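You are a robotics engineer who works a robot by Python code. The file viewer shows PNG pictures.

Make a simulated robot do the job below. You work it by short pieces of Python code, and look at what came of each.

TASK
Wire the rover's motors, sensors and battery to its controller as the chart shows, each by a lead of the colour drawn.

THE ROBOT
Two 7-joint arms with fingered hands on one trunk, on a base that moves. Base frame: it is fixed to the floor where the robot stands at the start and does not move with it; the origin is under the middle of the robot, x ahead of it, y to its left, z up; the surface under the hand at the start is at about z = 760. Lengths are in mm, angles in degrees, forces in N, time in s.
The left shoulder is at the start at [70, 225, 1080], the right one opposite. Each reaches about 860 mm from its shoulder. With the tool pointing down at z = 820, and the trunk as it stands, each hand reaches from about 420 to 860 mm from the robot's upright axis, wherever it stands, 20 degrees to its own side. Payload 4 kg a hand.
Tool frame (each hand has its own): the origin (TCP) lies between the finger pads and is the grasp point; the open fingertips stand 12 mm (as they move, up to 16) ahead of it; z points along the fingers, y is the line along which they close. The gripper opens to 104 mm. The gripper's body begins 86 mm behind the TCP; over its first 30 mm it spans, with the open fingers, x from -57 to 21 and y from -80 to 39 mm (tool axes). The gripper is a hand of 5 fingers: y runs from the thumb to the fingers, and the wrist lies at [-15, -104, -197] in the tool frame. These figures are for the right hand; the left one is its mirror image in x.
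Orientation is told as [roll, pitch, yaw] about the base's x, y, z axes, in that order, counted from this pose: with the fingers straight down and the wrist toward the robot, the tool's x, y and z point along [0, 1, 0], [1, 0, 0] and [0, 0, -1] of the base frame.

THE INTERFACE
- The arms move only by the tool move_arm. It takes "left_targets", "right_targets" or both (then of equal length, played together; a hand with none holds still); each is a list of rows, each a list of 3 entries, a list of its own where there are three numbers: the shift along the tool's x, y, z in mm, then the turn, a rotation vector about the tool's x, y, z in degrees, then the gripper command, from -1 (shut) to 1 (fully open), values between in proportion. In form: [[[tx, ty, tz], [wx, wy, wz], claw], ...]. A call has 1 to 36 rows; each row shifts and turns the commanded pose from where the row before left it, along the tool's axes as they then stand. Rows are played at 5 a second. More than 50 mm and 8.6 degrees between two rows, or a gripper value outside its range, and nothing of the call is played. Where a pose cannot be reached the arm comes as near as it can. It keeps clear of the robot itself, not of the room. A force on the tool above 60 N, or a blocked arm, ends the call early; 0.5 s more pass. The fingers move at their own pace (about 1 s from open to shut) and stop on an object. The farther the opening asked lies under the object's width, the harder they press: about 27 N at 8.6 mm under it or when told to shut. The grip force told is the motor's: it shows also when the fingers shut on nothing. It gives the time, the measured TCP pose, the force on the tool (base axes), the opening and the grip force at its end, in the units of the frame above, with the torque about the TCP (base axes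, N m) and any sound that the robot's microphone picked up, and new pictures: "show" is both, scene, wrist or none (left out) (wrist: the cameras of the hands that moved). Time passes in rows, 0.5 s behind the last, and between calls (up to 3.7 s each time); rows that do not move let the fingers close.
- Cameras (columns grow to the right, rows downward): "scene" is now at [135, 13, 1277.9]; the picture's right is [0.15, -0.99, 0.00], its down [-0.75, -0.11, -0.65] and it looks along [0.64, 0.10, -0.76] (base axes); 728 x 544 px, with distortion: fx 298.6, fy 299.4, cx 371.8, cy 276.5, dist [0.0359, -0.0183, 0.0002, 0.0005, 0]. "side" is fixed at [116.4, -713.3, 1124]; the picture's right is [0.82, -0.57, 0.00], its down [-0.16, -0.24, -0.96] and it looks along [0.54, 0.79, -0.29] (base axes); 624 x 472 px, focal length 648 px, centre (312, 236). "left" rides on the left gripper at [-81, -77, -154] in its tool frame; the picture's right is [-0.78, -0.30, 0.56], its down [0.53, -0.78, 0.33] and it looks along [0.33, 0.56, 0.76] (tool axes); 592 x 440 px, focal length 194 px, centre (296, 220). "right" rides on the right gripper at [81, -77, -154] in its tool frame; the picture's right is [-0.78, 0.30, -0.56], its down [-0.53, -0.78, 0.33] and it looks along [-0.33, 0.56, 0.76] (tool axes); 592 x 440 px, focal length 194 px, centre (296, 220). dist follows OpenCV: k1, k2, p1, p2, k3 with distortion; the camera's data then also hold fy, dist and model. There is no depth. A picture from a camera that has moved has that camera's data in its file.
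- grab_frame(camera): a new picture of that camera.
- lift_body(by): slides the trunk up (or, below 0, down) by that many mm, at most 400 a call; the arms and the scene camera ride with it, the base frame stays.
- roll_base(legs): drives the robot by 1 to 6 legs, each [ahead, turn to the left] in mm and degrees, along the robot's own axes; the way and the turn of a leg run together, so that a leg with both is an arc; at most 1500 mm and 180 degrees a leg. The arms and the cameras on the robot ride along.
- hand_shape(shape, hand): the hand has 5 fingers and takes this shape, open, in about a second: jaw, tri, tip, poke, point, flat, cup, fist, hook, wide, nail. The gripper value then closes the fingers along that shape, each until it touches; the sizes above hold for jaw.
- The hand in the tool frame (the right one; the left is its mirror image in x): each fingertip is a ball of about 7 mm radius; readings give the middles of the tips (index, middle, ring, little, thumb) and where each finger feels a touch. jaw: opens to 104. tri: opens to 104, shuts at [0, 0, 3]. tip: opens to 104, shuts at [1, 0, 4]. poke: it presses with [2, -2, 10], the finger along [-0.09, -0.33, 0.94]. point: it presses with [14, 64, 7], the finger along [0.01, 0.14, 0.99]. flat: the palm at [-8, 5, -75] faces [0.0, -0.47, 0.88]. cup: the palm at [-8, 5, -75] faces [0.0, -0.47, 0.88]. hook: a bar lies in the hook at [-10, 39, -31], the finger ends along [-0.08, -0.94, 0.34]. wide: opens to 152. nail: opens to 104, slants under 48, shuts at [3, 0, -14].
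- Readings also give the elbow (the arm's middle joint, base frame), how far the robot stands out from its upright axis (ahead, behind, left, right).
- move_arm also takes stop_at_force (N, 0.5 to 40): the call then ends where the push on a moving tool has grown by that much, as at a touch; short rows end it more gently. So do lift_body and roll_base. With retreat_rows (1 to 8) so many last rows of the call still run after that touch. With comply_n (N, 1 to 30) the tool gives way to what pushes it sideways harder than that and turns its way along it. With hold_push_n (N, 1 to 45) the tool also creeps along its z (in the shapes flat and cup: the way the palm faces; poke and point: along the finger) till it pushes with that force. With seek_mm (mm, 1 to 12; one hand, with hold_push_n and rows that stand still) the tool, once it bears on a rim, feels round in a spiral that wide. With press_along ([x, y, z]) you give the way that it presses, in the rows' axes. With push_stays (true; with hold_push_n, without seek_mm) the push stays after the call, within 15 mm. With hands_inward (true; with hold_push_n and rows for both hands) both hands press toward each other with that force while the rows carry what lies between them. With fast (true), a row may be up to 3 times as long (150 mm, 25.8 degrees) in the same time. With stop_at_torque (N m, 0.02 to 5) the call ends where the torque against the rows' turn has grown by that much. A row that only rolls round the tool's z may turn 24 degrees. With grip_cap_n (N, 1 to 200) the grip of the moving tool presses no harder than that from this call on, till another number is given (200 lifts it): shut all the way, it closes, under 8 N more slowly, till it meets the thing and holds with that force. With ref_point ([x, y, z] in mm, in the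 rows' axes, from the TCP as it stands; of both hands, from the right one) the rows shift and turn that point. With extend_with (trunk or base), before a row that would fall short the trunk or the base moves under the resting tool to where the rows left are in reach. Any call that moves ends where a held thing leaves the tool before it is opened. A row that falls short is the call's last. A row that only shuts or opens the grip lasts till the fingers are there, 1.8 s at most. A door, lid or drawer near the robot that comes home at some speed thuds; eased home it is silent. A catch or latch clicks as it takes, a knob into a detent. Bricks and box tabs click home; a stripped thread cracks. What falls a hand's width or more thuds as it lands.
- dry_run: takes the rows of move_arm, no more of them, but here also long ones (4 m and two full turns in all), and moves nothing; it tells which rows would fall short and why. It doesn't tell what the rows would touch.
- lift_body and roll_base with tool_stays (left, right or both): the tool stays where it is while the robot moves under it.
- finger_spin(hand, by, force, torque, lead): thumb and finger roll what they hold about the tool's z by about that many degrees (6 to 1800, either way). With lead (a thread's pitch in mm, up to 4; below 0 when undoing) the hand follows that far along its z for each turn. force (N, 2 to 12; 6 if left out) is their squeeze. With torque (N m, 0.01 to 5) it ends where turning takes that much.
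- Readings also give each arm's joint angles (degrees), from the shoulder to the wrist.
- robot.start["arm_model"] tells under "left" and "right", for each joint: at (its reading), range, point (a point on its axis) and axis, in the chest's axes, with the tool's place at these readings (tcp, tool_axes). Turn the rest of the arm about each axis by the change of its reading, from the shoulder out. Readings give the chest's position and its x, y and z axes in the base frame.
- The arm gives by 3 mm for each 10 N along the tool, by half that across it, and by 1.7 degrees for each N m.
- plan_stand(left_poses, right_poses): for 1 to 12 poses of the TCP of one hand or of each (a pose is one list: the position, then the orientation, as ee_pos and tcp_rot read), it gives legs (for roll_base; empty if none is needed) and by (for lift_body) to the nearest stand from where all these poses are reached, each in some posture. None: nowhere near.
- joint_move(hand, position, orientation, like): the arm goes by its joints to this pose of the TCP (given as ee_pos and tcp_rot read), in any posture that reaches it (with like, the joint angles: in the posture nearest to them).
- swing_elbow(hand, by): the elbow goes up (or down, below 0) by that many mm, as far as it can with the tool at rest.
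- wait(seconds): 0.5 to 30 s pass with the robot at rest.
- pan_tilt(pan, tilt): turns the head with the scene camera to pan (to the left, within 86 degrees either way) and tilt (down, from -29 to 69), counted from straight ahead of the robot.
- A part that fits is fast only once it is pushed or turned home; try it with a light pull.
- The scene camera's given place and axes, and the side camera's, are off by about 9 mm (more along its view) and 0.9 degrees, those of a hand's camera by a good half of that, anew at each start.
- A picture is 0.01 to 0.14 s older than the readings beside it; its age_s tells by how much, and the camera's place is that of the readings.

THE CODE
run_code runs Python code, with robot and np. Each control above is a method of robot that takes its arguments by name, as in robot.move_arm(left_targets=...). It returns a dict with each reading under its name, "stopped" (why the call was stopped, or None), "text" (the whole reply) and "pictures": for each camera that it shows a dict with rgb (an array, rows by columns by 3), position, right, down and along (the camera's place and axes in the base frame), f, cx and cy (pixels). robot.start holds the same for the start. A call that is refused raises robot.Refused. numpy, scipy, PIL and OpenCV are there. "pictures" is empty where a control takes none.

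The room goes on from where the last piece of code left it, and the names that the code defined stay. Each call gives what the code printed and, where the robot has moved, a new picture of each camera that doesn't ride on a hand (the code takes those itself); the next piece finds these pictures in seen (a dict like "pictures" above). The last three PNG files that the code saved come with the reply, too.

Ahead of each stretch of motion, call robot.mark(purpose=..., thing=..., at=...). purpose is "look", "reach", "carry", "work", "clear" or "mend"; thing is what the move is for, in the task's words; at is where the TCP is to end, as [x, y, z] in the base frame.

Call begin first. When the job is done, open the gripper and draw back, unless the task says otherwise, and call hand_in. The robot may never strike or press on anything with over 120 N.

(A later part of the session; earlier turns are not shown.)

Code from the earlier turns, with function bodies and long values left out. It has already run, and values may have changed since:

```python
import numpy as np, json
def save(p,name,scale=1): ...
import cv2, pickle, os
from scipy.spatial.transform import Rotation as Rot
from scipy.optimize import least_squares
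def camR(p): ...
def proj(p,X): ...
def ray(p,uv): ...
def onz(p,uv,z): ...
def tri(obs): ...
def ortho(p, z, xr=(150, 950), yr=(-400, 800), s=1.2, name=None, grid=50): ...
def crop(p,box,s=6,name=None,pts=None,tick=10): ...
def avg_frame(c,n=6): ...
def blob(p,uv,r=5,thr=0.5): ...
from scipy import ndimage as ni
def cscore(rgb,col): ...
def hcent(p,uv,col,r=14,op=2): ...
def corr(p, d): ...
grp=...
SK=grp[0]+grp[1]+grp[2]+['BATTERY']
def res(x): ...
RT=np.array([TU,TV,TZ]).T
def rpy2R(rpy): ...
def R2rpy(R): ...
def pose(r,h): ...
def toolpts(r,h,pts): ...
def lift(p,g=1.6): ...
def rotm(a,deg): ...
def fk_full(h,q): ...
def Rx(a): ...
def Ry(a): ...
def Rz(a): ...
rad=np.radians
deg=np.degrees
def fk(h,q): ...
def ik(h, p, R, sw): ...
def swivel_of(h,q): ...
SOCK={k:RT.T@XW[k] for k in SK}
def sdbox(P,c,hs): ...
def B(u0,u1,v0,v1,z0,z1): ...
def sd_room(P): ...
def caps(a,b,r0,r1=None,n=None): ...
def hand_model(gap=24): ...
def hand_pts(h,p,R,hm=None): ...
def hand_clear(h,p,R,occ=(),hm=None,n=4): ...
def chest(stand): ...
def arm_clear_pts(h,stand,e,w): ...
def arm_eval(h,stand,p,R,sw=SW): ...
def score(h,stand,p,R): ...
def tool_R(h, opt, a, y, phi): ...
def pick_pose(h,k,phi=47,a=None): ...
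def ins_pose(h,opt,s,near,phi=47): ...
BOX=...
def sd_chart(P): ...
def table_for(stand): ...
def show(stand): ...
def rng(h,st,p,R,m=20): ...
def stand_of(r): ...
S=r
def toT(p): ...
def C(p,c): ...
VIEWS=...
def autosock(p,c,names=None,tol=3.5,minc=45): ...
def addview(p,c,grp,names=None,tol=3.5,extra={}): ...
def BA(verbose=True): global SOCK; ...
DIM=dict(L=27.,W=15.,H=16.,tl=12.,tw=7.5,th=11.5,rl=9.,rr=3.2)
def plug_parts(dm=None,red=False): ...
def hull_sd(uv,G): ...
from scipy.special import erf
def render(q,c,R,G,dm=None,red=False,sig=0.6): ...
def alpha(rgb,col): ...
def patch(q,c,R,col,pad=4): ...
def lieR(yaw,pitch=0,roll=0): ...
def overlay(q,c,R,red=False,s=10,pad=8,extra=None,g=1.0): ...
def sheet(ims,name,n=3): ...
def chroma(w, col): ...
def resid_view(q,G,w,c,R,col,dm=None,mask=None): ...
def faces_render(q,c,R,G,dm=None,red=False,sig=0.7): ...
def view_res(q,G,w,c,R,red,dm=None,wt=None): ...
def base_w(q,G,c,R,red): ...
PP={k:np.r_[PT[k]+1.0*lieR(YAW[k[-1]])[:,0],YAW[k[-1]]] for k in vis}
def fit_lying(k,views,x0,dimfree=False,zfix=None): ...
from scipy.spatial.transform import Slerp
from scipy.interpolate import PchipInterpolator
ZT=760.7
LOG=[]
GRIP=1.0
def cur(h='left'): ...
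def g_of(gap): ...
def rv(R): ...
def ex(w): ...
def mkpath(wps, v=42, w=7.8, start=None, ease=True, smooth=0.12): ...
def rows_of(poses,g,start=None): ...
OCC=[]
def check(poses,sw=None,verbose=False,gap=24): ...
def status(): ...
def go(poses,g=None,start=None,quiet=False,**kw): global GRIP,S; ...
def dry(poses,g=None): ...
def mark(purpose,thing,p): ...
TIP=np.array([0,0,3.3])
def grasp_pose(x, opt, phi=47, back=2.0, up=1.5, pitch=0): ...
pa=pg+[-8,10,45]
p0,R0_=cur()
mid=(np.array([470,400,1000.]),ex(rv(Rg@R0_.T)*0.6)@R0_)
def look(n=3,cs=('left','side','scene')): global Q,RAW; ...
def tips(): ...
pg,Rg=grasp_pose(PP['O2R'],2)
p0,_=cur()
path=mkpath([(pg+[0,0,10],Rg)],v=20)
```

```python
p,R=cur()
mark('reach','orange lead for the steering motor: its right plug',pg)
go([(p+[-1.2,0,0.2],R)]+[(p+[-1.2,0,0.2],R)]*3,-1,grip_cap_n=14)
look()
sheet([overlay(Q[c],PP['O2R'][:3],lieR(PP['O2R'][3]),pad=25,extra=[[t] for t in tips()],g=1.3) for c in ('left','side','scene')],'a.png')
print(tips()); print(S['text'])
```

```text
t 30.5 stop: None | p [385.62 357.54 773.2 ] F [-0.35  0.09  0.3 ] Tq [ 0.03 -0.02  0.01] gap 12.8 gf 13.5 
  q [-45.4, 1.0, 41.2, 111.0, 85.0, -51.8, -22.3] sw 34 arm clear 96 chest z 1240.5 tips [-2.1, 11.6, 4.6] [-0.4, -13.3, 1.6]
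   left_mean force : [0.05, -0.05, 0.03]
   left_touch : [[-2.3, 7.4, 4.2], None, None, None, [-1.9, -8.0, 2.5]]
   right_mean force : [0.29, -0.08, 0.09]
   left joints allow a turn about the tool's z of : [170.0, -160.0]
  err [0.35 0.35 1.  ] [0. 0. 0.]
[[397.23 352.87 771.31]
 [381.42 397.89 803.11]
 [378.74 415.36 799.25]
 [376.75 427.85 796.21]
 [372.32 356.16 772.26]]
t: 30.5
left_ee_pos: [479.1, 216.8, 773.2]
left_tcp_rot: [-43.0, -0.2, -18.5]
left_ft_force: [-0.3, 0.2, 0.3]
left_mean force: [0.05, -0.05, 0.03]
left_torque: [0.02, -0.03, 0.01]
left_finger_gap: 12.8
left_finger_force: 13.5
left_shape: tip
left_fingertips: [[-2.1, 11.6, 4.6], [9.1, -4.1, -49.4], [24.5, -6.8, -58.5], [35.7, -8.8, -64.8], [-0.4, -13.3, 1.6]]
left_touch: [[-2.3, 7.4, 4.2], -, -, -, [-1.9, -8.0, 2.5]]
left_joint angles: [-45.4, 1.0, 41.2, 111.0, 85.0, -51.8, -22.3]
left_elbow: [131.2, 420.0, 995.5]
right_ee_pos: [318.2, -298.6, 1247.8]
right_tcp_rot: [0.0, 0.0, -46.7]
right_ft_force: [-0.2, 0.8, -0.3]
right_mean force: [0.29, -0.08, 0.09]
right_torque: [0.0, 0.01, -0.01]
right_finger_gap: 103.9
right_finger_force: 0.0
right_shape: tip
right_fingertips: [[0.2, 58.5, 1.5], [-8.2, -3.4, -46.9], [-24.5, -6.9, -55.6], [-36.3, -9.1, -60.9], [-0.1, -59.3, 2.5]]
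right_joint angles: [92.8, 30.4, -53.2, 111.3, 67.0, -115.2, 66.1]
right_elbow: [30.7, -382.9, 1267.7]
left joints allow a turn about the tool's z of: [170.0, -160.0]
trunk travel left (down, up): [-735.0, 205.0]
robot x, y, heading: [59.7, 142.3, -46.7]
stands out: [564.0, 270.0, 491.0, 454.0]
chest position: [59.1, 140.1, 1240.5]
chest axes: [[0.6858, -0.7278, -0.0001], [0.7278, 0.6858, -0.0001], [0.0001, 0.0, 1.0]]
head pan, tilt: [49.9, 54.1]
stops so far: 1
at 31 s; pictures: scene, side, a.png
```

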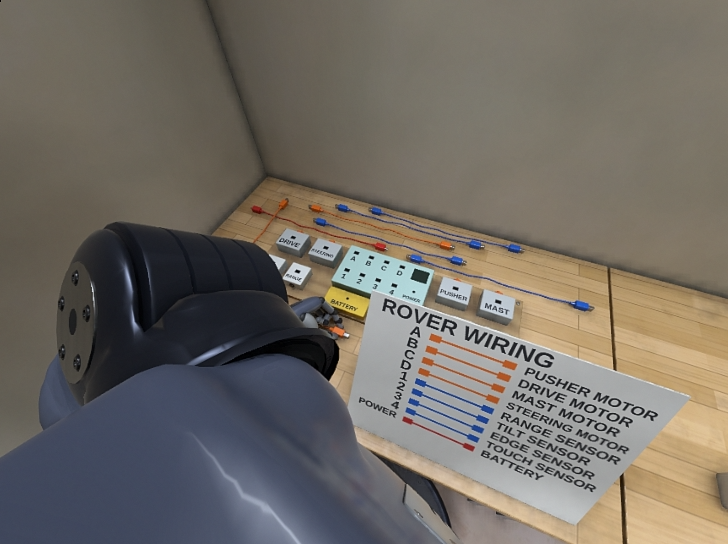

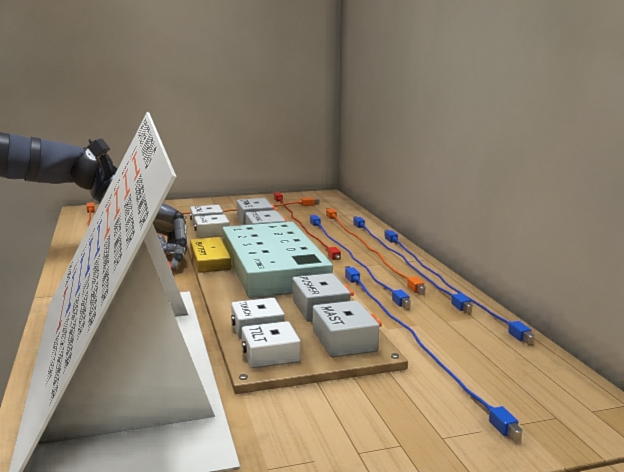

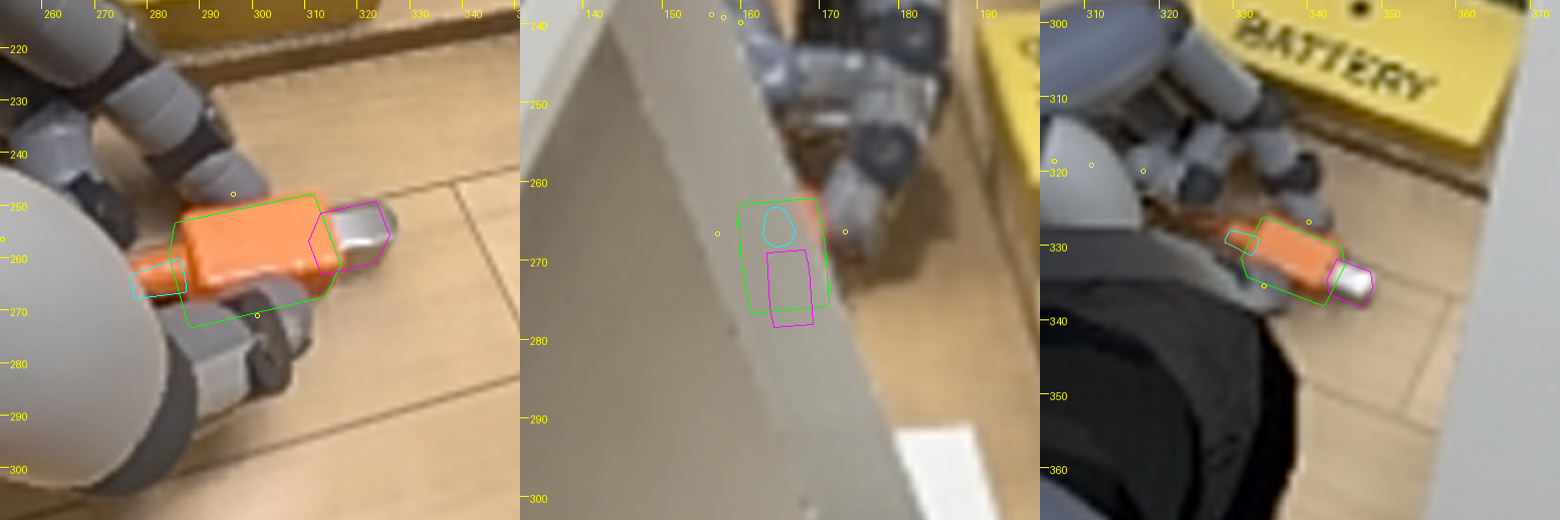

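```python
def fit_inhand(qs_,c0,R0p,col,masks=None,prior=(1.5,4.0),red=None,nf=15,shift=0.3):
    red=(col=='R'); c=np.array(c0,float); R=R0p.copy()
    for it in range(2):
        data=[]
        for i,q in enumerate(qs_):
            pa=patch(q,c,R,col)
            if pa is None: continue
            wt=base_w(q,pa[0],c,R,red)
            if masks: wt=wt*masks(q,pa[0],pa[1],c,R)
            data.append((q,)+pa+(wt,))
        def f(y):
            cc=c+y[:3]; RR=ex(rad(y[3:6]))@R; sh=y[6:].reshape(-1,2)
            r=[view_res(q,G+s,w,cc,RR,red,None,wt)/25 for (q,G,w,wt),s in zip(data,sh)]
            return np.concatenate(r+[sh.ravel()/shift,(cc-c0)/prior[0],deg(rv(RR@R0p.T))/prior[1]])
        n=6+2*len(data); s=least_squares(lambda dy:f(dy-10),np.full(n,10.),diff_step=2e-3,max_nfev=nf); y=s.x-10
        c=c+y[:3]; R=ex(rad(y[3:6]))@R
    return c,R
p,R=cur()
cP=PP['O2R'][:3]+[0.3,0,0]; RP=lieR(PP['O2R'][3])
INH=(R.T@(cP-p),R.T@RP); print(INH)
def held(pR=None):
    p,R=pR or cur(); return p+R@INH[0],R@INH[1]
def sock_pose(s,h,near=True,yaw=0):
    # tool pose that stands the held plug upright with its housing's lower face h above the socket
    yt=INH[1][:,1]*np.sign(INH[1][1,1]); at=INH[1][:,0]
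    y=Rz(np.array(rad(yaw)))@np.array([1. if near else -1.,0,0]); a=np.array([0,0,-1.])
    R=np.array([a,y,np.cross(a,y)]).T@np.array([at,yt,np.cross(at,yt)])
    return SOCK[s]+[0,0,h+DIM['L']/2]-R@INH[0],R
pi,Ri=sock_pose('STEERING',0); print(pi,hand_clear('left',pi,Ri))
ph,_=sock_pose('STEERING',24)
def mixR(Ra,Rb,t): return ex(rv(Rb@Ra.T)*t)@Ra
path=mkpath([(p+[0,3,45],mixR(R,Ri,0.05)),(np.array([470,450,880.]),mixR(R,Ri,0.55)),(ph+[0,0,12],Ri),(ph,Ri)])
for sw in (0,15,30,50,70): print(sw,end=' '); check(path,sw)
check(path,35,True); dry(path)
```

```text
(array([-0.01, -0.64,  7.45]), array([[-0.73, -0.  , -0.68],
       [-0.01,  1.  ,  0.  ],
       [ 0.68,  0.01, -0.73]]))
[578.1  472.55 827.96] [(10.9, 'tips', 'STEERING_m'), (18.3, 'fingers', 'STEERING_m'), (36.2, 'fingers', 'ctl'), (37.2, 'cam', 'ctl')]
0 rows 14 hand (18.6, 'curled', 'bat', 0) arm (37, 13) end q [ -8.   5.  27. 114. -34. -70. -11.]
15 rows 14 hand (18.6, 'curled', 'bat', 0) arm (57, 13) end q [-12.  16.  19. 114. -30. -76.   0.]
30 rows 14 hand (18.6, 'curled', 'bat', 0) arm (67, 12) end q [-16.  28.  12. 114. -25. -82.  12.]
50 rows 14 hand (18.6, 'curled', 'bat', 0) arm (74, 12) end q [-18.  44.   1. 114. -16. -88.  28.]
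70 rows 14 hand (18.6, 'curled', 'bat', 0) arm (75, 12) end q [-15.  60. -13. 114.  -5. -92.  45.]
0 [386. 359. 799.] sw 34 [-47.   0.  43. 117.  80. -53. -17.] jm 19 room 127 body 16 (18.6, 'curled', 'bat')
1 [386. 363. 826.] sw 34 [-48.  -0.  45. 125.  73. -55. -10.] jm 18 room 167 body 15 (33.4, 'tips', 'bat')
2 [393. 374. 842.] sw 34 [-49.   1.  46. 131.  63. -57.  -3.] jm 13 room 178 body 19 (43.5, 'tips', 'bat')
3 [406. 391. 856.] sw 34 [-48.   4.  47. 134.  55. -60.   3.] jm 10 room 173 body 27 (53.4, 'tips', 'bat')
4 [422. 411. 867.] sw 34 [-47.   8.  48. 136.  47. -63.   7.] jm 8 room 168 body 38 (62.9, 'tips', 'ctl')
5 [440. 429. 875.] sw 34 [-45.  13.  47. 137.  40. -67.  10.] jm 7 room 160 body 49 (60.5, 'tips', 'ctl')
6 [458. 444. 879.] sw 34 [-42.  17.  45. 136.  32. -71.  13.] jm 8 room 150 body 59 (63.7, 'tips', 'ctl')
7 [476. 452. 880.] sw 34 [-40.  21.  40. 136.  22. -74.  15.] jm 8 room 132 body 68 (56.1, 'cam', 'chart')
8 [498. 458. 879.] sw 35 [-36.  25.  35. 134.  13. -78.  16.] jm 10 room 114 body 77 (58.1, 'cam', 'chart')
9 [525. 464. 878.] sw 35 [-30.  29.  29. 130.   5. -81.  17.] jm 14 room 99 body 84 (60.6, 'tips', 'STEERING_m')
10 [550. 468. 875.] sw 35 [-25.  31.  22. 125.  -3. -83.  16.] jm 19 room 89 body 89 (58.1, 'tips', 'STEERING_m')
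11 [569. 471. 871.] sw 35 [-20.  32.  16. 120. -12. -85.  15.] jm 24 room 79 body 91 (53.6, 'tips', 'STEERING_m')
12 [578. 473. 865.] sw 35 [-17.  32.  11. 116. -20. -86.  14.] jm 28 room 69 body 90 (47.9, 'tips', 'STEERING_m')
13 [578. 473. 852.] sw 35 [-17.  32.   9. 114. -22. -84.  16.] jm 30 room 69 body 88 (34.9, 'tips', 'STEERING_m')
rows 14 hand (18.6, 'curled', 'bat', 0) arm (69, 12) end q [-17.  32.   9. 114. -22. -84.  16.]
every row is in reach
at 31 s; pictures: scene, side
```

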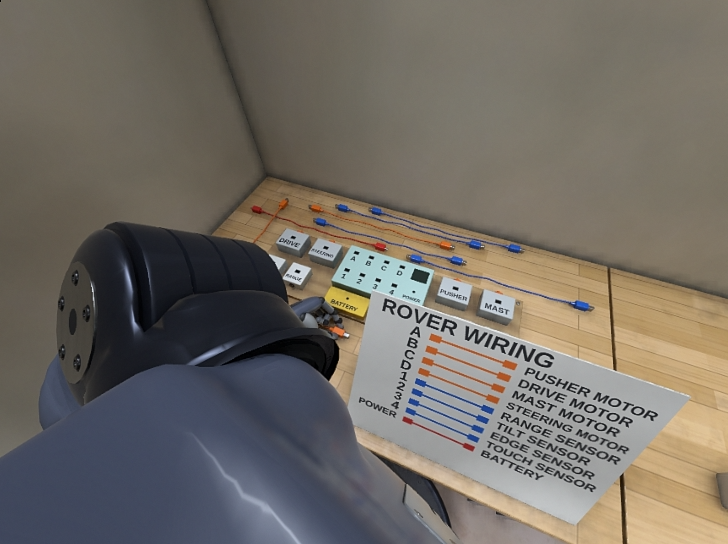

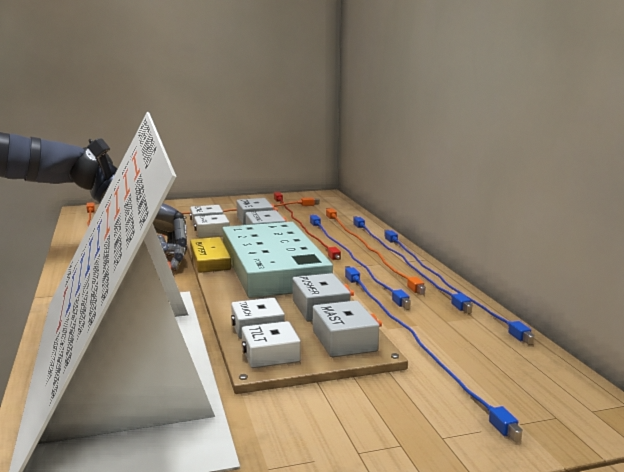

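```python
path=mkpath([(p+[3,3,40],mixR(R,Ri,0.05)),(np.array([500,450,872.]),mixR(R,Ri,0.55)),(ph+[0,0,12],Ri),(ph,Ri)],v=30,w=7)
check(path,35)
mark('carry','orange plug into the STEERING motor',pi)
go(path)
def show_held(cs=('left','side','scene'),name='a.png',pad=22,s=None,red=False):
    c,Rp=held(); e=[[t] for t in tips()[[0,4]]]
    if s: e.append(SOCK[s]+np.array([[4.5,6.5,0],[4.5,-6.5,0],[-4.5,-6.5,0],[-4.5,6.5,0],[4.5,6.5,0]]))
    sheet([overlay(Q[k],c,Rp,red,pad=pad if k=='left' else 12,extra=e,g=1.2) for k in cs],name)
look(); show_held(s='STEERING'); save(Q['left'],'l.png',2)
```

```text
rows 15 hand (14.1, 'curled', 'bat', 0) arm (68, 13) end q [-17.  32.   9. 114. -22. -84.  16.]
t 34.1 stop: None | p [578.54 472.13 851.9 ] F [ 0.57 -0.76 -0.8 ] Tq [-0.02 -0.01  0.  ] gap 12.2 gf 14.0 
  q [-17.4, 33.9, 7.8, 114.4, -21.2, -84.6, 17.9] sw 38 arm clear 70 chest z 1240.5 tips [-0.9, 11.7, 4.0] [-0.9, -12.5, 2.7]
   left_touch : [[-1.5, 7.9, 4.2], None, None, None, [-0.8, -8.2, 3.2]]
   left joints allow a turn about the tool's z of : [240.0, -180.0]
  err [ 0.43 -0.41 -0.06] [-0.1  -0.12 -0.31]
at 34 s; pictures: scene, side, a.png, l.png
```

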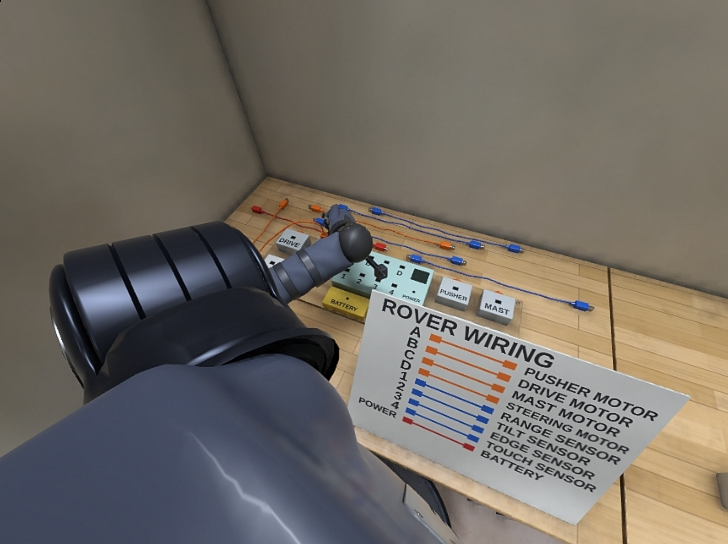

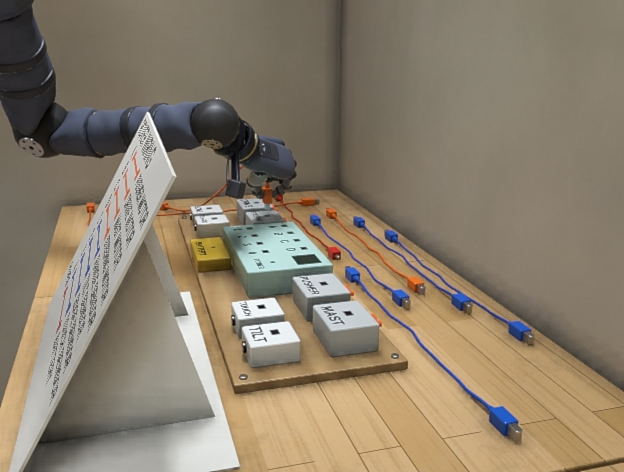

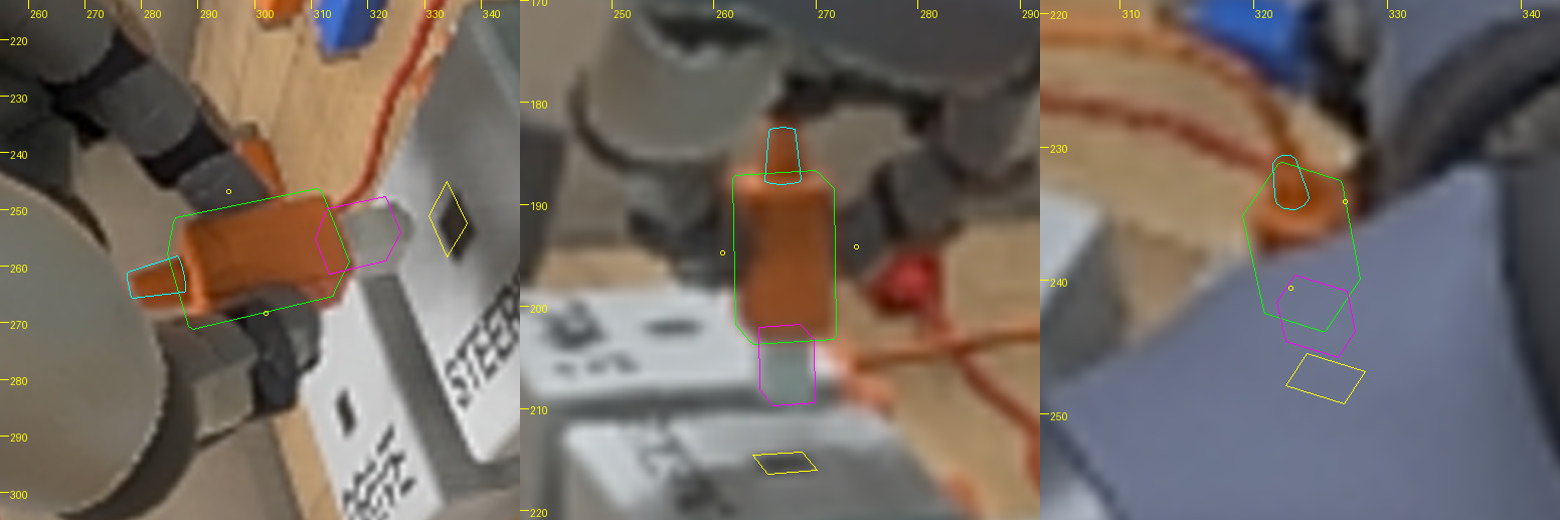

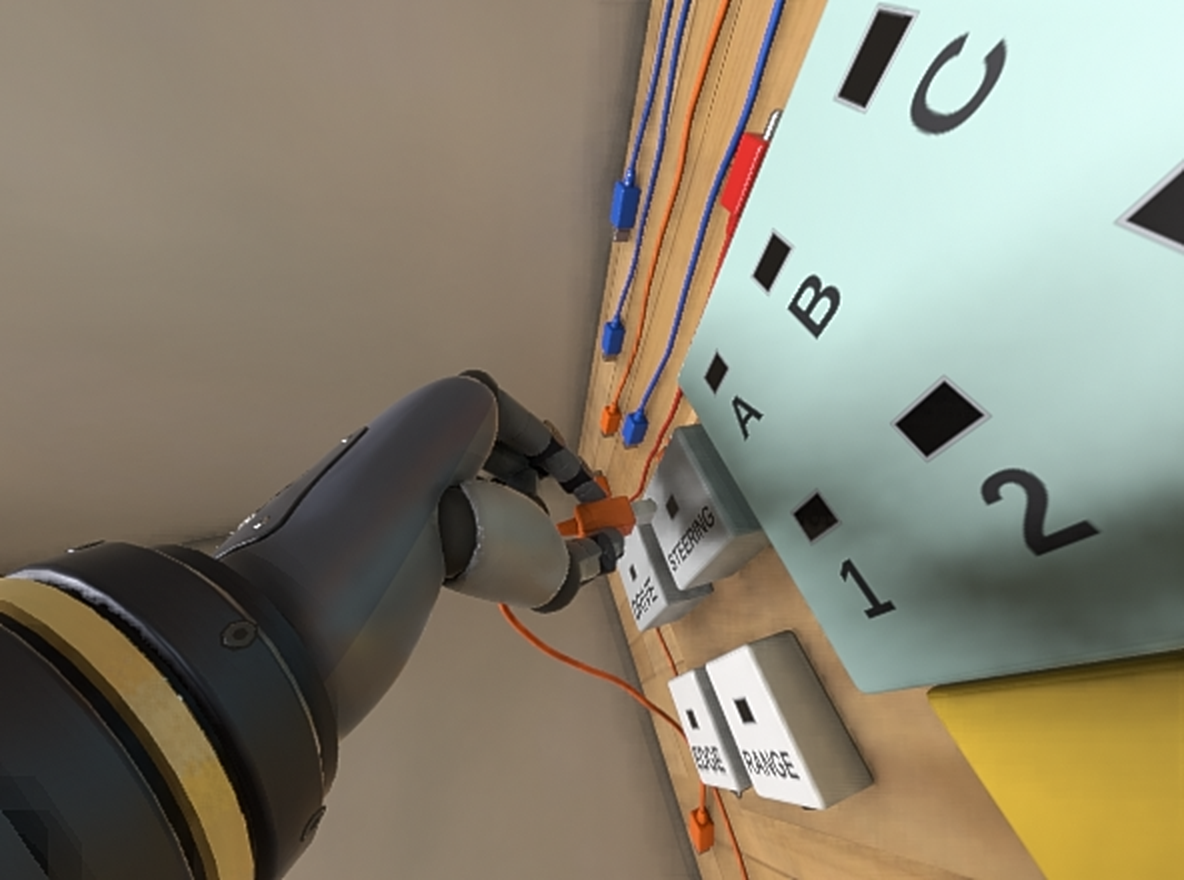

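```python
def sockfit(p,q,k,hw=(4.0,6.0)):
    # image shift of a socket's dark patch against its prediction
    if k in('POWER','BATTERY'):
        a=np.linspace(0,2*np.pi,16,endpoint=False); P=SOCK[k]+np.c_[3*np.cos(a),3*np.sin(a),0*a]
    else: P=SOCK[k]+np.array([[1,1,0],[1,-1,0],[-1,-1,0],[-1,1,0]])*[hw[0],hw[1],0]
    uv=proj(q,P); Hh,W=p['rgb'].shape[:2]; pad=6
    if uv.min()<3 or uv[:,0].max()>W-4 or uv[:,1].max()>Hh-4: return None
    x0,y0=np.maximum(np.floor(uv.min(0)-pad),0).astype(int); x1,y1=np.minimum(np.ceil(uv.max(0)+pad),[W-1,Hh-1]).astype(int)
    G=np.stack(np.meshgrid(np.arange(x0,x1+1),np.arange(y0,y1+1)),-1).astype(float); g=np.asarray(p['rgb'],float)[y0:y1+1,x0:x1+1].mean(2)
    sd0=hull_sd(uv,G); m=sd0<4.0
    def f(y):
        a=0.5-0.5*erf((hull_sd(uv+y[:2],G)-y[2])/1.0); M=np.c_[a[m],1-a[m]]; co=np.linalg.lstsq(M,g[m],rcond=None)[0]; f.co=co; return M@co-g[m]
    s=least_squares(lambda d:f(d-10),np.full(3,10.),diff_step=2e-3); y=s.x-10; rr=f(y)
    return proj(q,SOCK[k])+y[:2],y,f.co,rr.std()
def addview2(p,c,names):
    q=C(p,c); o={}
    for k in names:
        z=sockfit(p,q,k)
        if z is None: continue
        print(k,z[1],z[2].round(),round(z[3],1),end=' | ')
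        if z[2][1]-z[2][0]>35 and z[3]<0.25*(z[2][1]-z[2][0]): o[k]=z[0]
    print(); VIEWS.append(dict(cam=c,p=toT(p),obs=o,grp=2))
addview2(RAW['left'],'left',['A','B','C','1','2','RANGE','EDGE','DRIVE','STEERING']); BA()
Q={c:C(RAW[c],c) for c in RAW}
crop(lift(Q['left'],1.3),(265,225,345,290),14,'b.png',tick=5)
```

```text
A [2.44 1.26 0.4 ] [ 22. 170.] 12.5 | B [3.64 0.89 0.81] [ 29. 224.] 9.0 | C [6.84 0.   2.28] [ 35. 226.] 8.1 | 1 [3.73 2.01 0.76] [ 14. 118.] 5.9 | 2 [6.76 2.52 1.71] [ 15. 174.] 8.3 | RANGE [2.16 2.54 0.29] [ 32. 242.] 20.7 | EDGE [ 1.52  2.02 -0.09] [ 21. 229.] 25.1 | DRIVE [ 1.01  1.13 -0.26] [  2. 197.] 9.8 | STEERING [2.02 0.32 1.  ] [ 39. 122.] 21.0 | 
cost 49.79555778194205 599
{'scene': array([-4.05,  2.79, 20.56, -0.59, -0.42,  0.01]), 'side': array([ 1.51, -0.67,  0.55, -0.44,  0.17, -0.16]), 'left': array([-1.46, -2.25,  0.62, -0.16,  0.05, -0.35]), 'right': array([ 6.07,  3.77, -4.47,  0.04, -0.22,  0.36])}
[[ 0.63 -0.38  0.02]
 [ 0.22  0.49  0.01]
 [ 0.    0.    0.  ]]
[[-0.07  0.07  0.02 -0.01 -0.02  0.05]
 [ 0.01 -0.    0.   -0.    0.   -0.  ]
 [ 0.09  0.03  0.02 -0.06  0.01 -0.01]
 [ 0.08 -0.06 -0.09  0.01  0.01  0.04]
 [ 0.17  0.11  0.01 -0.06  0.07  0.07]
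 [-0.04  0.01  0.08  0.01 -0.    0.01]
 [ 0.03 -0.07  0.05  0.03 -0.   -0.03]
 [ 0.03 -0.05 -0.03  0.01  0.02 -0.02]
 [-0.09 -0.15  0.08  0.1  -0.06  0.01]
 [-0.01  0.08 -0.   -0.02 -0.01 -0.04]
 [-0.01  0.06 -0.03 -0.04  0.    0.  ]
 [ 0.05  0.53 -1.   -0.01 -0.01 -0.05]
 [-0.28 -0.72  0.22  0.05  0.   -0.02]]
A [587.65 393.6  812.01]
B [587.72 351.66 811.98]
C [587.43 309.67 811.89]
D [587.6  267.75 811.96]
1 [527.79 393.53 811.99]
2 [527.64 351.56 812.03]
3 [527.63 309.61 812.07]
4 [527.76 267.74 812.01]
POWER [527.74 218.87 811.96]
BATTERY [461.84 363.47 794.03]
DRIVE [576.58 578.26 807.93]
STEERING [576.58 478.38 807.93]
PUSHER [576.71 128.92 807.9 ]
MAST [576.83  29.2  807.83]
EDGE [484.65 588.2  800.13]
RANGE [484.67 513.33 800.05]
TOUCH [484.83  93.82 799.98]
TILT [484.96  18.9  800.  ]
at 34 s; pictures: b.png
```

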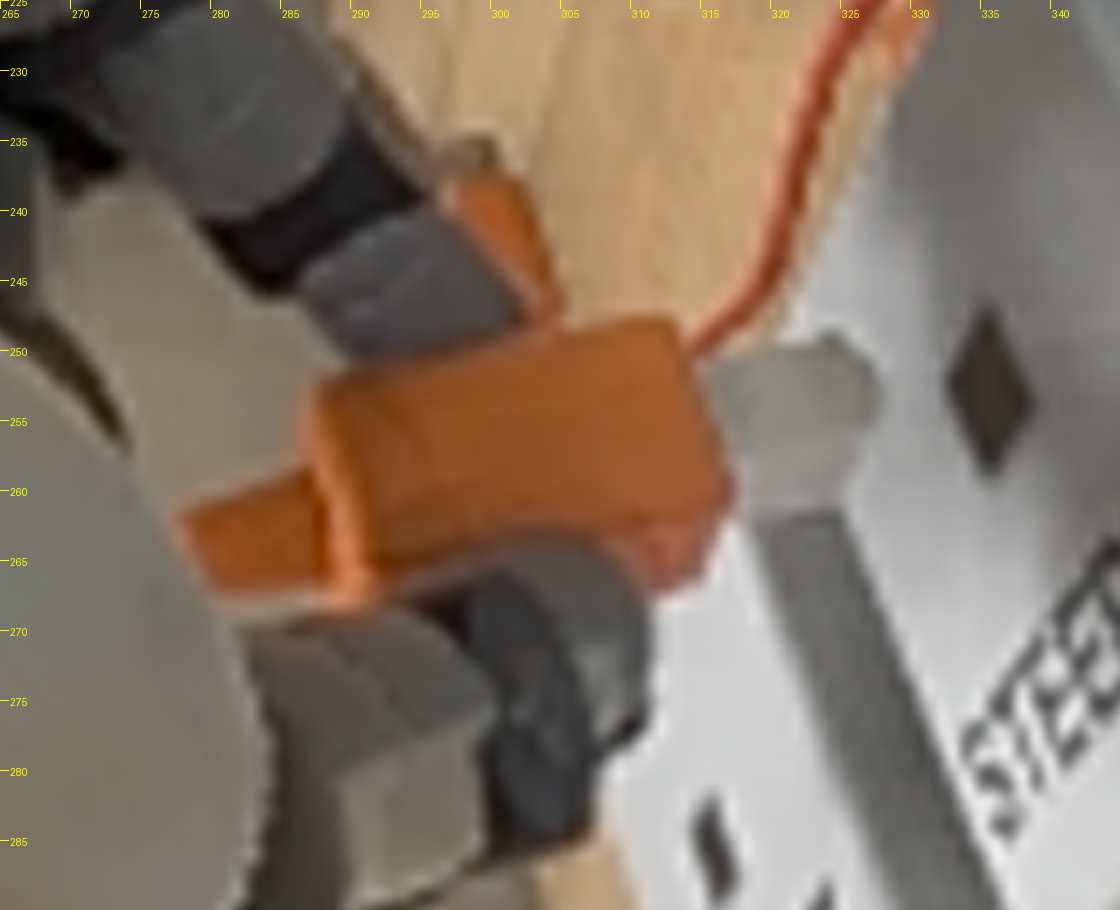

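```python
ZT=760.0; BOX['table']=B(195,900,-2000,900,700,ZT)
SOCK={k:v.copy() for k,v in SOCK.items()}
for g,z in zip(grp[:3]+[['BATTERY']],(812,808,800,794)):
    for k in g: SOCK[k][2]=z
def register(q,names,prior=(0.8,0.12),verbose=True,skip=()):
    q0=q; d=np.zeros(6)
    for it in range(2):
        o={}
        for k in names:
            if k in OCC or k in skip: continue
            try: z=sockfit(q,q,k)
            except Exception: z=None
            if z is None: continue
            ct=z[2][1]-z[2][0]
            if ct>35 and z[3]<0.22*ct and z[2][0]<110 and -0.8<z[1][2]<3 and np.linalg.norm(z[1][:2])<2.5+600/np.linalg.norm(SOCK[k]-q['position']): o[k]=z[0]
        if not o: print('no sockets'); return q0,np.zeros(6)
        X=np.array([SOCK[k] for k in o]); U=np.array(list(o.values())); dist=np.linalg.norm(X-q0['position'],axis=1); sg=0.15+0.15*q['f']/dist
        s=least_squares(lambda d:np.r_[((proj(corr(q0,d),X)-U)/sg[:,None]).ravel(),d[:3]/prior[0],d[3:]/prior[1]],np.zeros(6),loss='soft_l1'); d=s.x; q=corr(q0,d)
    if verbose: print('reg',q['position']-q0['position'],d[3:],{k:tuple(e.round(1).tolist()) for k,e in zip(o,proj(q,X)-U)})
    return q,d
def cs_score(w): return np.maximum(w[...,0]-1.8*w[...,1]+0.8*w[...,2],-3)
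THUMB=np.array([[289,269.5],[295,265],[300,262.5],[306,262],[310,265],[312,270],[312,290],[270,290],[281,268.5],[277.5,258],[274,250],[250,250],[250,290]],float)
def in_poly(G,poly):
    from matplotlib.path import Path
    return Path(poly).contains_points(G.reshape(-1,2)).reshape(G.shape[:2])
def in_poly(G,poly):
    pl=poly.astype(np.float32).reshape(-1,1,2); return np.array([cv2.pointPolygonTest(pl,(float(x),float(y)),False)>=0 for x,y in G.reshape(-1,2)]).reshape(G.shape[:2])
def hand_occl(q,G,c,pR=None,gap=12):
    # pixels where the modelled hand stands in front of the plug
    p,R=pR or cur(); m=np.zeros(G.shape[:2],bool); o=np.asarray(q['position']); dc=np.linalg.norm(c-o)
    for k,(P,rr) in hand_pts('left',p,R,hand_model(gap)).items():
        d=np.linalg.norm(P-o,axis=1); uv=proj(q,P)
        for u,di,r_ in zip(uv,d,rr):
            if di<dc+2 and di>r_+5: m|=np.linalg.norm(G-u,axis=-1)<(r_+0.5)*q['f']/di
    return m
def fit_plug(views,c0,Rp0,red=False,pc=(1.5,1.5,1.5),pr=(4,4,4),axes=None,shift=0.25,dbg=False,wscale=0.35):
    # views: list of (camera, mask function or None)
    c=np.array(c0,float); R=Rp0.copy(); Ax=Rp0 if axes is None else axes
    for it in range(2):
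        data=[]
        for q,mk in views:
            pa=patch(q,c,R,'O')
            if pa is None: continue
            G,w=pa; A=faces_render(q,c,R,G,None,red); wt=ni.binary_dilation(A[:4].sum(0)>0.5,iterations=3)*1.0
            if mk is not None: wt=wt*~mk(q,G,c)
            if wt.sum()<20: continue
            y=cs_score(w); ins=(A[:3].sum(0)>0.8)&(wt>0); lvl=np.median(y[ins]) if ins.any() else 40
            data.append((q,G,y/max(lvl,10),wt))
        def f(x):
            cc=c+x[:3]; RR=ex(rad(x[3:6]))@R; sh=x[6:].reshape(-1,2); r=[]
            for (q,G,y,wt),s in zip(data,sh):
                A=faces_render(q,cc,RR,G+s,None,red,sig=0.8)[:4].reshape(4,-1).T; m=wt.ravel()>0; A=A[m]; yy=y.ravel()[m]
                co=np.linalg.solve(A.T@A+2*np.eye(4),A.T@yy+2.0); r.append((A@co-yy)/wscale)
            return np.concatenate(r+[sh.ravel()/shift,(cc-c0)@Ax/pc,deg(rv(RR@Rp0.T))@Ax/pr])
        n=6+2*len(data); s=least_squares(lambda dy:f(dy-10),np.full(n,10.),diff_step=2e-3,max_nfev=15,loss='soft_l1'); x=s.x-10
        c=c+x[:3]; R=ex(rad(x[3:6]))@R
    return c,R
mk_left=lambda q,G,c: in_poly(G,THUMB)
mk_hand=lambda q,G,c: hand_occl(q,G,c)
ql,dl=register(Q['left'],SK); Q['left']=ql
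Q['side'],_=register(Q['side'],SK,prior=(0.5,0.03))
c0,Rp0=held(); c1,Rp1=fit_plug([(Q['left'],mk_left),(Q['side'],mk_hand)],c0,Rp0)
print(c1-c0,deg(rv(Rp1@Rp0.T)),'tip-sock',c1+Rp1[:,0]*(DIM['L']/2+DIM['tl'])-SOCK['STEERING'])
p,R=cur(); INH=(R.T@(c1-p),R.T@Rp1); print(INH)
show_held(('left','side'),s='STEERING')
```

```text
reg [ 0.79 -0.22 -0.19] [ 0.05 -0.03  0.03] {'A': (-0.0, -0.0), 'B': (-0.2, 0.0), 'C': (0.4, 0.0), '1': (-0.3, -0.1), '2': (-0.0, -0.1), 'DRIVE': (0.0, 0.0), 'EDGE': (0.0, 0.0), 'RANGE': (-0.0, -0.0)}
reg [ 0.03  0.08 -0.  ] [-0.01  0.01 -0.  ] {'A': (0.2, 0.1), 'B': (0.0, -0.0), 'C': (-0.1, 0.0), 'D': (-0.0, -0.1), '1': (-0.0, -0.0), '2': (0.1, 0.2), '3': (0.1, 0.1), '4': (0.1, 0.1), 'POWER': (-0.0, -0.0), 'DRIVE': (-0.0, -0.1), 'PUSHER': (-0.0, -0.1), 'MAST': (-0.0, -0.1), 'RANGE': (-0.0, 0.1), 'TOUCH': (-0.1, -0.1), 'TILT': (0.0, 0.0)}
[-1.26 -2.15 -0.18] [ 0.3  -1.15  2.48] tip-sock [ 0.73 -2.87 13.22]
(array([-1.62, -1.88,  5.99]), array([[-0.73,  0.04, -0.69],
       [ 0.01,  1.  ,  0.05],
       [ 0.69,  0.03, -0.73]]))
at 34 s; pictures: a.png
```

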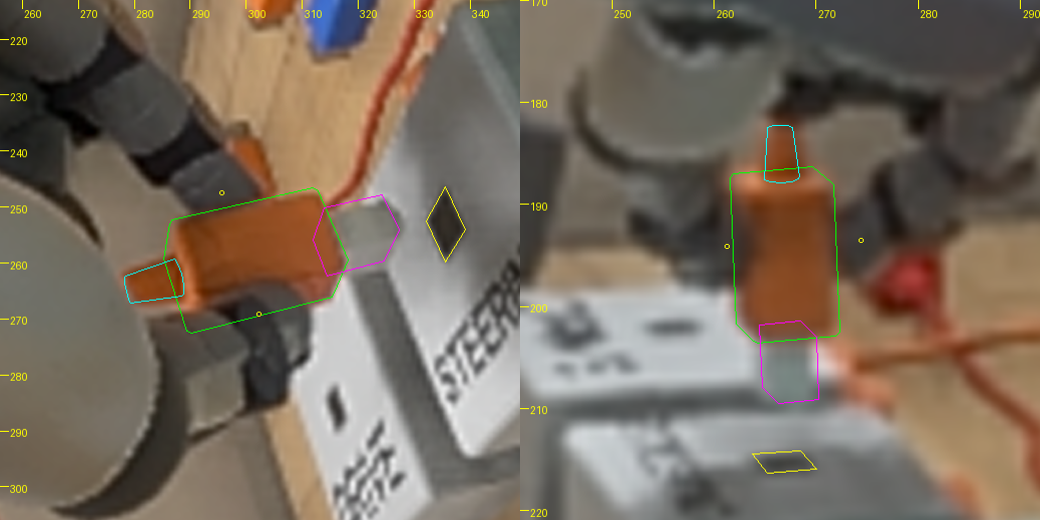

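```python
HIST=[]
def keep(tag): HIST.append((tag,S,RAW))
keep('steer hover')
c2=c1+[0,0.8,0]; Rp2=mixR(Rp0,Rp1,0.8); INH=(R.T@(c2-p),R.T@Rp2)
mark('work','orange plug into the STEERING motor',sock_pose('STEERING',0)[0])
go(mkpath([sock_pose('STEERING',15)],v=6,w=2,ease=False))
def tiprel(s):
    c,Rp=held(); return c+Rp[:,0]*(DIM['L']/2+DIM['tl'])-SOCK[s]
print(tiprel('STEERING'))
go(mkpath([sock_pose('STEERING',1)],v=2,w=2,ease=False),stop_at_force=4)
print(tiprel('STEERING'))
look(); Q['left'],_=register(Q['left'],SK,skip=['STEERING']); show_held(('left','side'),s='STEERING')
```

```text
t 35.2 stop: None | p [577.43 473.87 841.9 ] F [ 0.   -0.63 -0.2 ] Tq [ 0.    0.   -0.01] gap 12.2 gf 13.9 
  q [-18.2, 34.2, 7.8, 113.4, -20.2, -82.6, 17.5] sw 39 arm clear 75 chest z 1240.5 tips [-0.9, 11.7, 4.0] [-0.9, -12.5, 2.7]
   left_touch : [[-0.5, 7.7, 3.4], None, None, None, [-1.0, -8.6, 3.2]]
   left joints allow a turn about the tool's z of : [240.0, -180.0]
  err [-0.92 -0.39 -0.27] [ 0.16 -0.05  0.07]
[-0.9  -0.31  3.24]
t 37.2 stop: stopped in row 7 (left hand): the force on the tool changed by as much as was asked; the commanded pose now lies on the row's line, as far along as the tool got | p [578.54 474.98 833.  ] F [1.04 0.03 0.  ] Tq [-0.   -0.02 -0.01] gap 12.2 gf 13.8 
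  q [-18.2, 33.6, 7.3, 111.8, -21.0, -81.2, 18.3] sw 38 arm clear 78 chest z 1240.4 tips [-0.9, 11.7, 4.0] [-0.7, -13.5, 2.1]
   left_touch : [[-1.4, 7.5, 3.9], None, None, None, [-1.6, -8.5, 2.8]]
   left joints allow a turn about the tool's z of : [240.0, -180.0]
   stopped in row 7 (left hand) : the force on the tool changed by as much as was asked; the commanded pose now lies on the row's line, as far along as the tool got
  err [0.18 0.72 4.83] [ 0.16 -0.05  0.07]
[ 0.2   0.8  -5.66]
reg [-1.25  0.04  0.77] [-0.01 -0.04  0.04] {'A': (-0.0, -0.1), 'B': (-0.1, 0.0), '1': (-0.1, -0.1), '2': (0.3, 0.2), 'EDGE': (0.0, 0.0), 'RANGE': (-0.1, 0.0)}
at 37 s; pictures: scene, side, a.png
```

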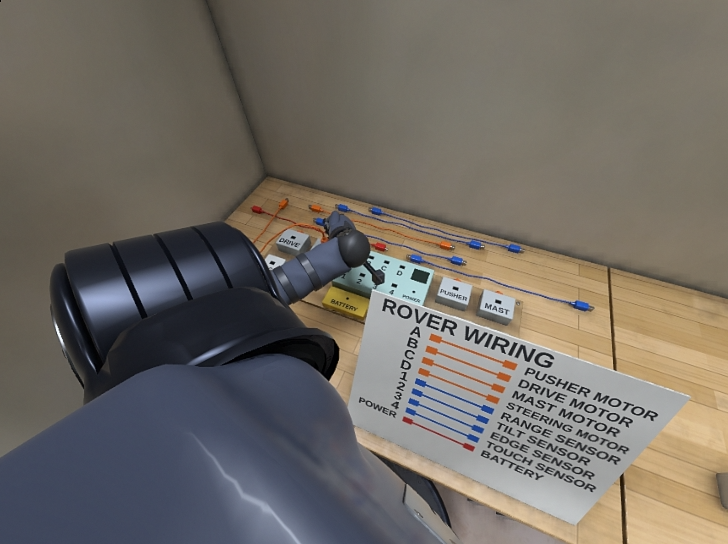

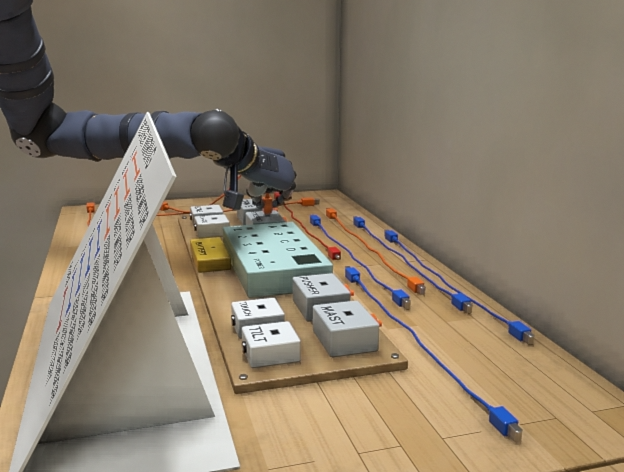

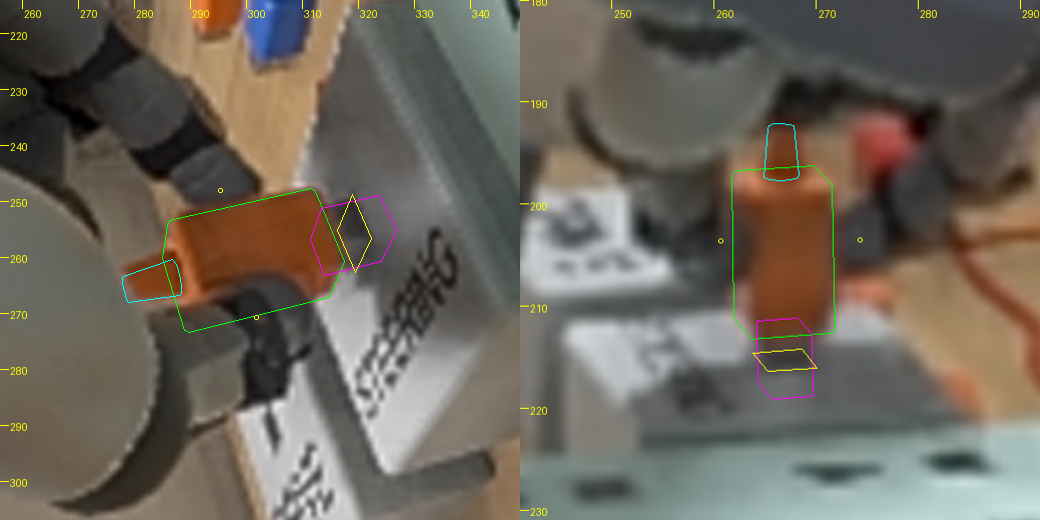

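```python
p,R=cur()
go([(p+[0,0,-1.5*(i+1)],R) for i in range(6)],stop_at_force=16,grip_cap_n=22)
print(tiprel('STEERING'))
look(); Q['left'],_=register(Q['left'],SK,skip=['STEERING']); show_held(('left','side'),s='STEERING')
```

```text
t 38.9 stop: None | p [579.87 471.   828.2 ] F [-0.88 -1.14  8.1 ] Tq [0.02 0.02 0.03] gap 11.1 gf 22.1 
  q [-18.0, 33.2, 6.7, 110.9, -22.0, -80.3, 18.9] sw 38 arm clear 76 chest z 1241.4 tips [-0.9, 11.7, 4.0] [0.0, -12.0, 2.3]
   left_touch : [[-0.8, 7.4, 3.6], None, None, None, [-0.1, -7.2, 2.3]]
   left joints allow a turn about the tool's z of : [240.0, -180.0]
  err [ 1.33 -3.98  4.2 ] [ 0.19 -0.31 -0.1 ]
[  1.71  -3.08 -10.45]
reg [-0.3  -0.66  0.39] [ 0.01 -0.03  0.07] {'A': (0.0, -0.1), 'B': (-0.0, 0.0), '1': (-0.2, -0.1), '2': (0.2, 0.1), 'EDGE': (-0.0, -0.0), 'RANGE': (-0.0, 0.1)}
at 39 s; pictures: scene, side, a.png
```

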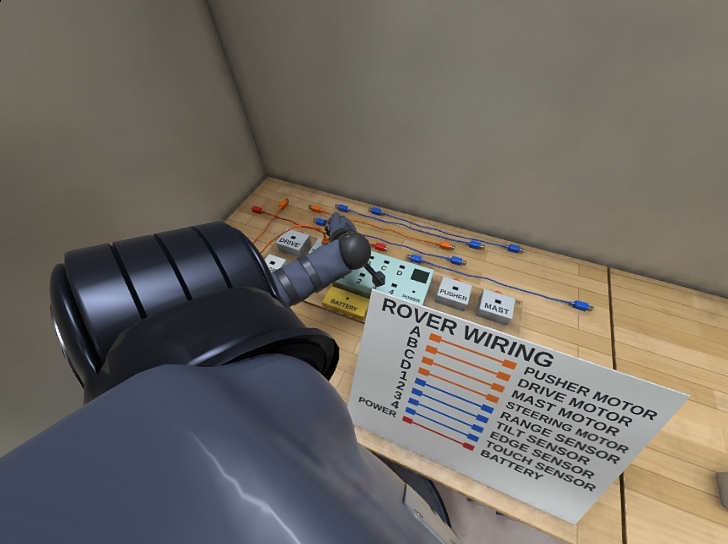

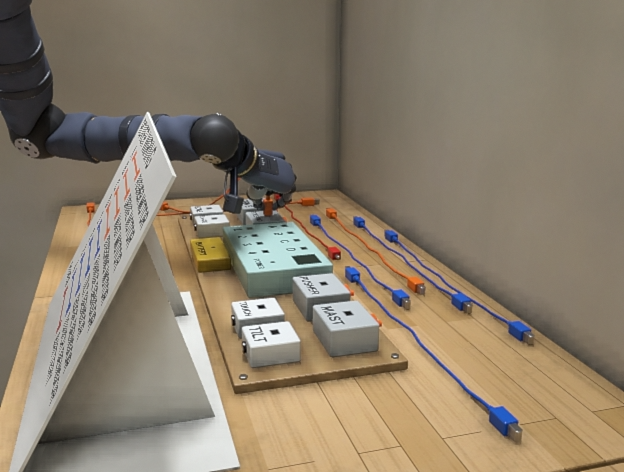

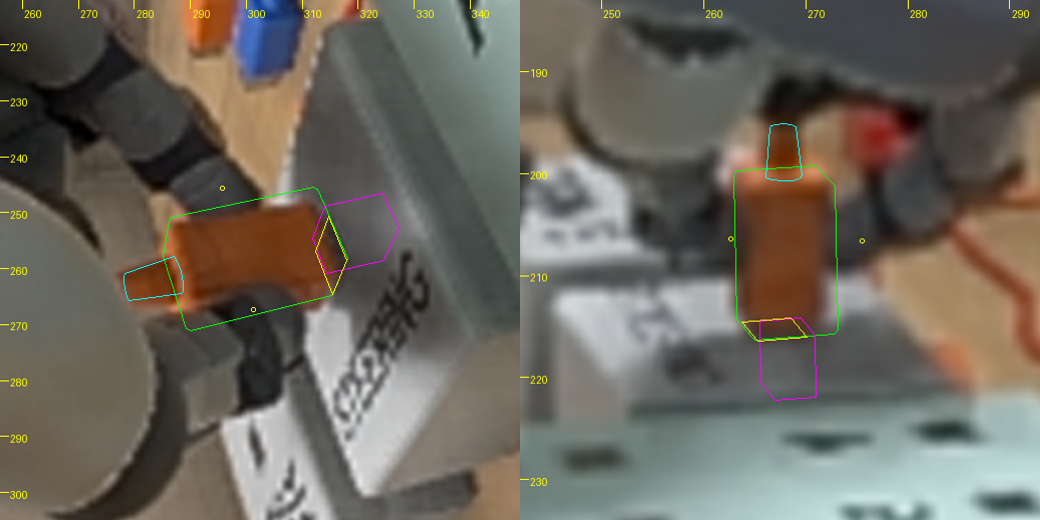

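```python
def upR(near=True): return np.array([[0,0,-1.],[1,0,0],np.cross([0,0,-1.],[1,0,0])]).T
def seated(s,h=0): return SOCK[s]+[0,0,h+DIM['L']/2],upR()
def fit_in_socket(s,views,h0=2,red=False):
    c0,R0s=seated(s,h0); c,Rp=fit_plug(views,c0,R0s,red,pc=(5,0.8,2.0),pr=(3,8,3))
    low=c+Rp[:,0]*DIM['L']/2-SOCK[s]; print(s,'housing bottom - socket',low,'tilt',deg(rv(Rp@R0s.T))); return c,Rp
def show_plug(c,Rp,cs=('left','side'),s=None,name='a.png',red=False,pad=14):
    e=[] if s is None else [SOCK[s]+np.array([[4,6,0],[4,-6,0],[-4,-6,0],[-4,6,0],[4,6,0]])]
    sheet([overlay(Q[k],c,Rp,red,pad=pad if k=='left' else 8,extra=e,g=1.3) for k in cs],name)
Q['side'],_=register(Q['side'],SK,prior=(0.5,0.03),skip=['STEERING'],verbose=False)
c,Rp=fit_in_socket('STEERING',[(Q['left'],mk_left),(Q['side'],mk_hand)]); show_plug(c,Rp,s='STEERING')
crop(lift(Q['left'],1.6),(270,230,335,285),16,'b.png',tick=5)
print(S['text'])
```

```text
STEERING housing bottom - socket [ 0.4  -1.13  3.09] tilt [ 8.92 -0.88  1.91]
t: 38.9
left_ee_pos: [699.3, 262.8, 828.2]
left_tcp_rot: [47.1, 0.1, -20.7]
left_ft_force: [-1.2, -0.8, 8.1]
left_torque: [0.02, 0.01, 0.03]
left_finger_gap: 11.1
left_finger_force: 22.1
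left_shape: tip
left_fingertips: [[-0.9, 11.7, 4.0], [9.5, -2.0, -59.9], [25.0, -3.8, -65.0], [36.8, -5.9, -69.7], [0.0, -12.0, 2.3]]
left_touch: [[-0.8, 7.4, 3.6], -, -, -, [-0.1, -7.2, 2.3]]
left_joint angles: [-18.0, 33.2, 6.7, 110.9, -22.0, -80.3, 18.9]
left_elbow: [357.0, 414.4, 974.3]
right_ee_pos: [316.8, -298.7, 1247.7]
right_tcp_rot: [0.0, -0.1, -46.7]
right_ft_force: [-0.3, 0.3, 0.4]
right_torque: [-0.01, 0.03, -0.02]
right_finger_gap: 103.9
right_finger_force: 0.1
right_shape: tip
right_fingertips: [[0.2, 58.5, 1.5], [-8.2, -3.4, -46.9], [-24.5, -6.9, -55.6], [-36.3, -9.1, -60.9], [-0.1, -59.3, 2.5]]
right_joint angles: [92.8, 30.4, -53.2, 111.3, 67.0, -115.2, 66.1]
right_elbow: [30.7, -382.9, 1267.7]
left joints allow a turn about the tool's z of: [240.0, -180.0]
trunk travel left (down, up): [-735.0, 205.0]
robot x, y, heading: [59.7, 142.3, -46.7]
stands out: [563.0, 270.0, 571.0, 456.0]
chest position: [56.7, 138.9, 1241.4]
chest axes: [[0.6858, -0.7278, 0.0005], [0.7278, 0.6858, 0.0009], [-0.001, -0.0003, 1.0]]
head pan, tilt: [49.9, 54.1]
stops so far: 1
at 39 s; pictures: a.png, b.png
```

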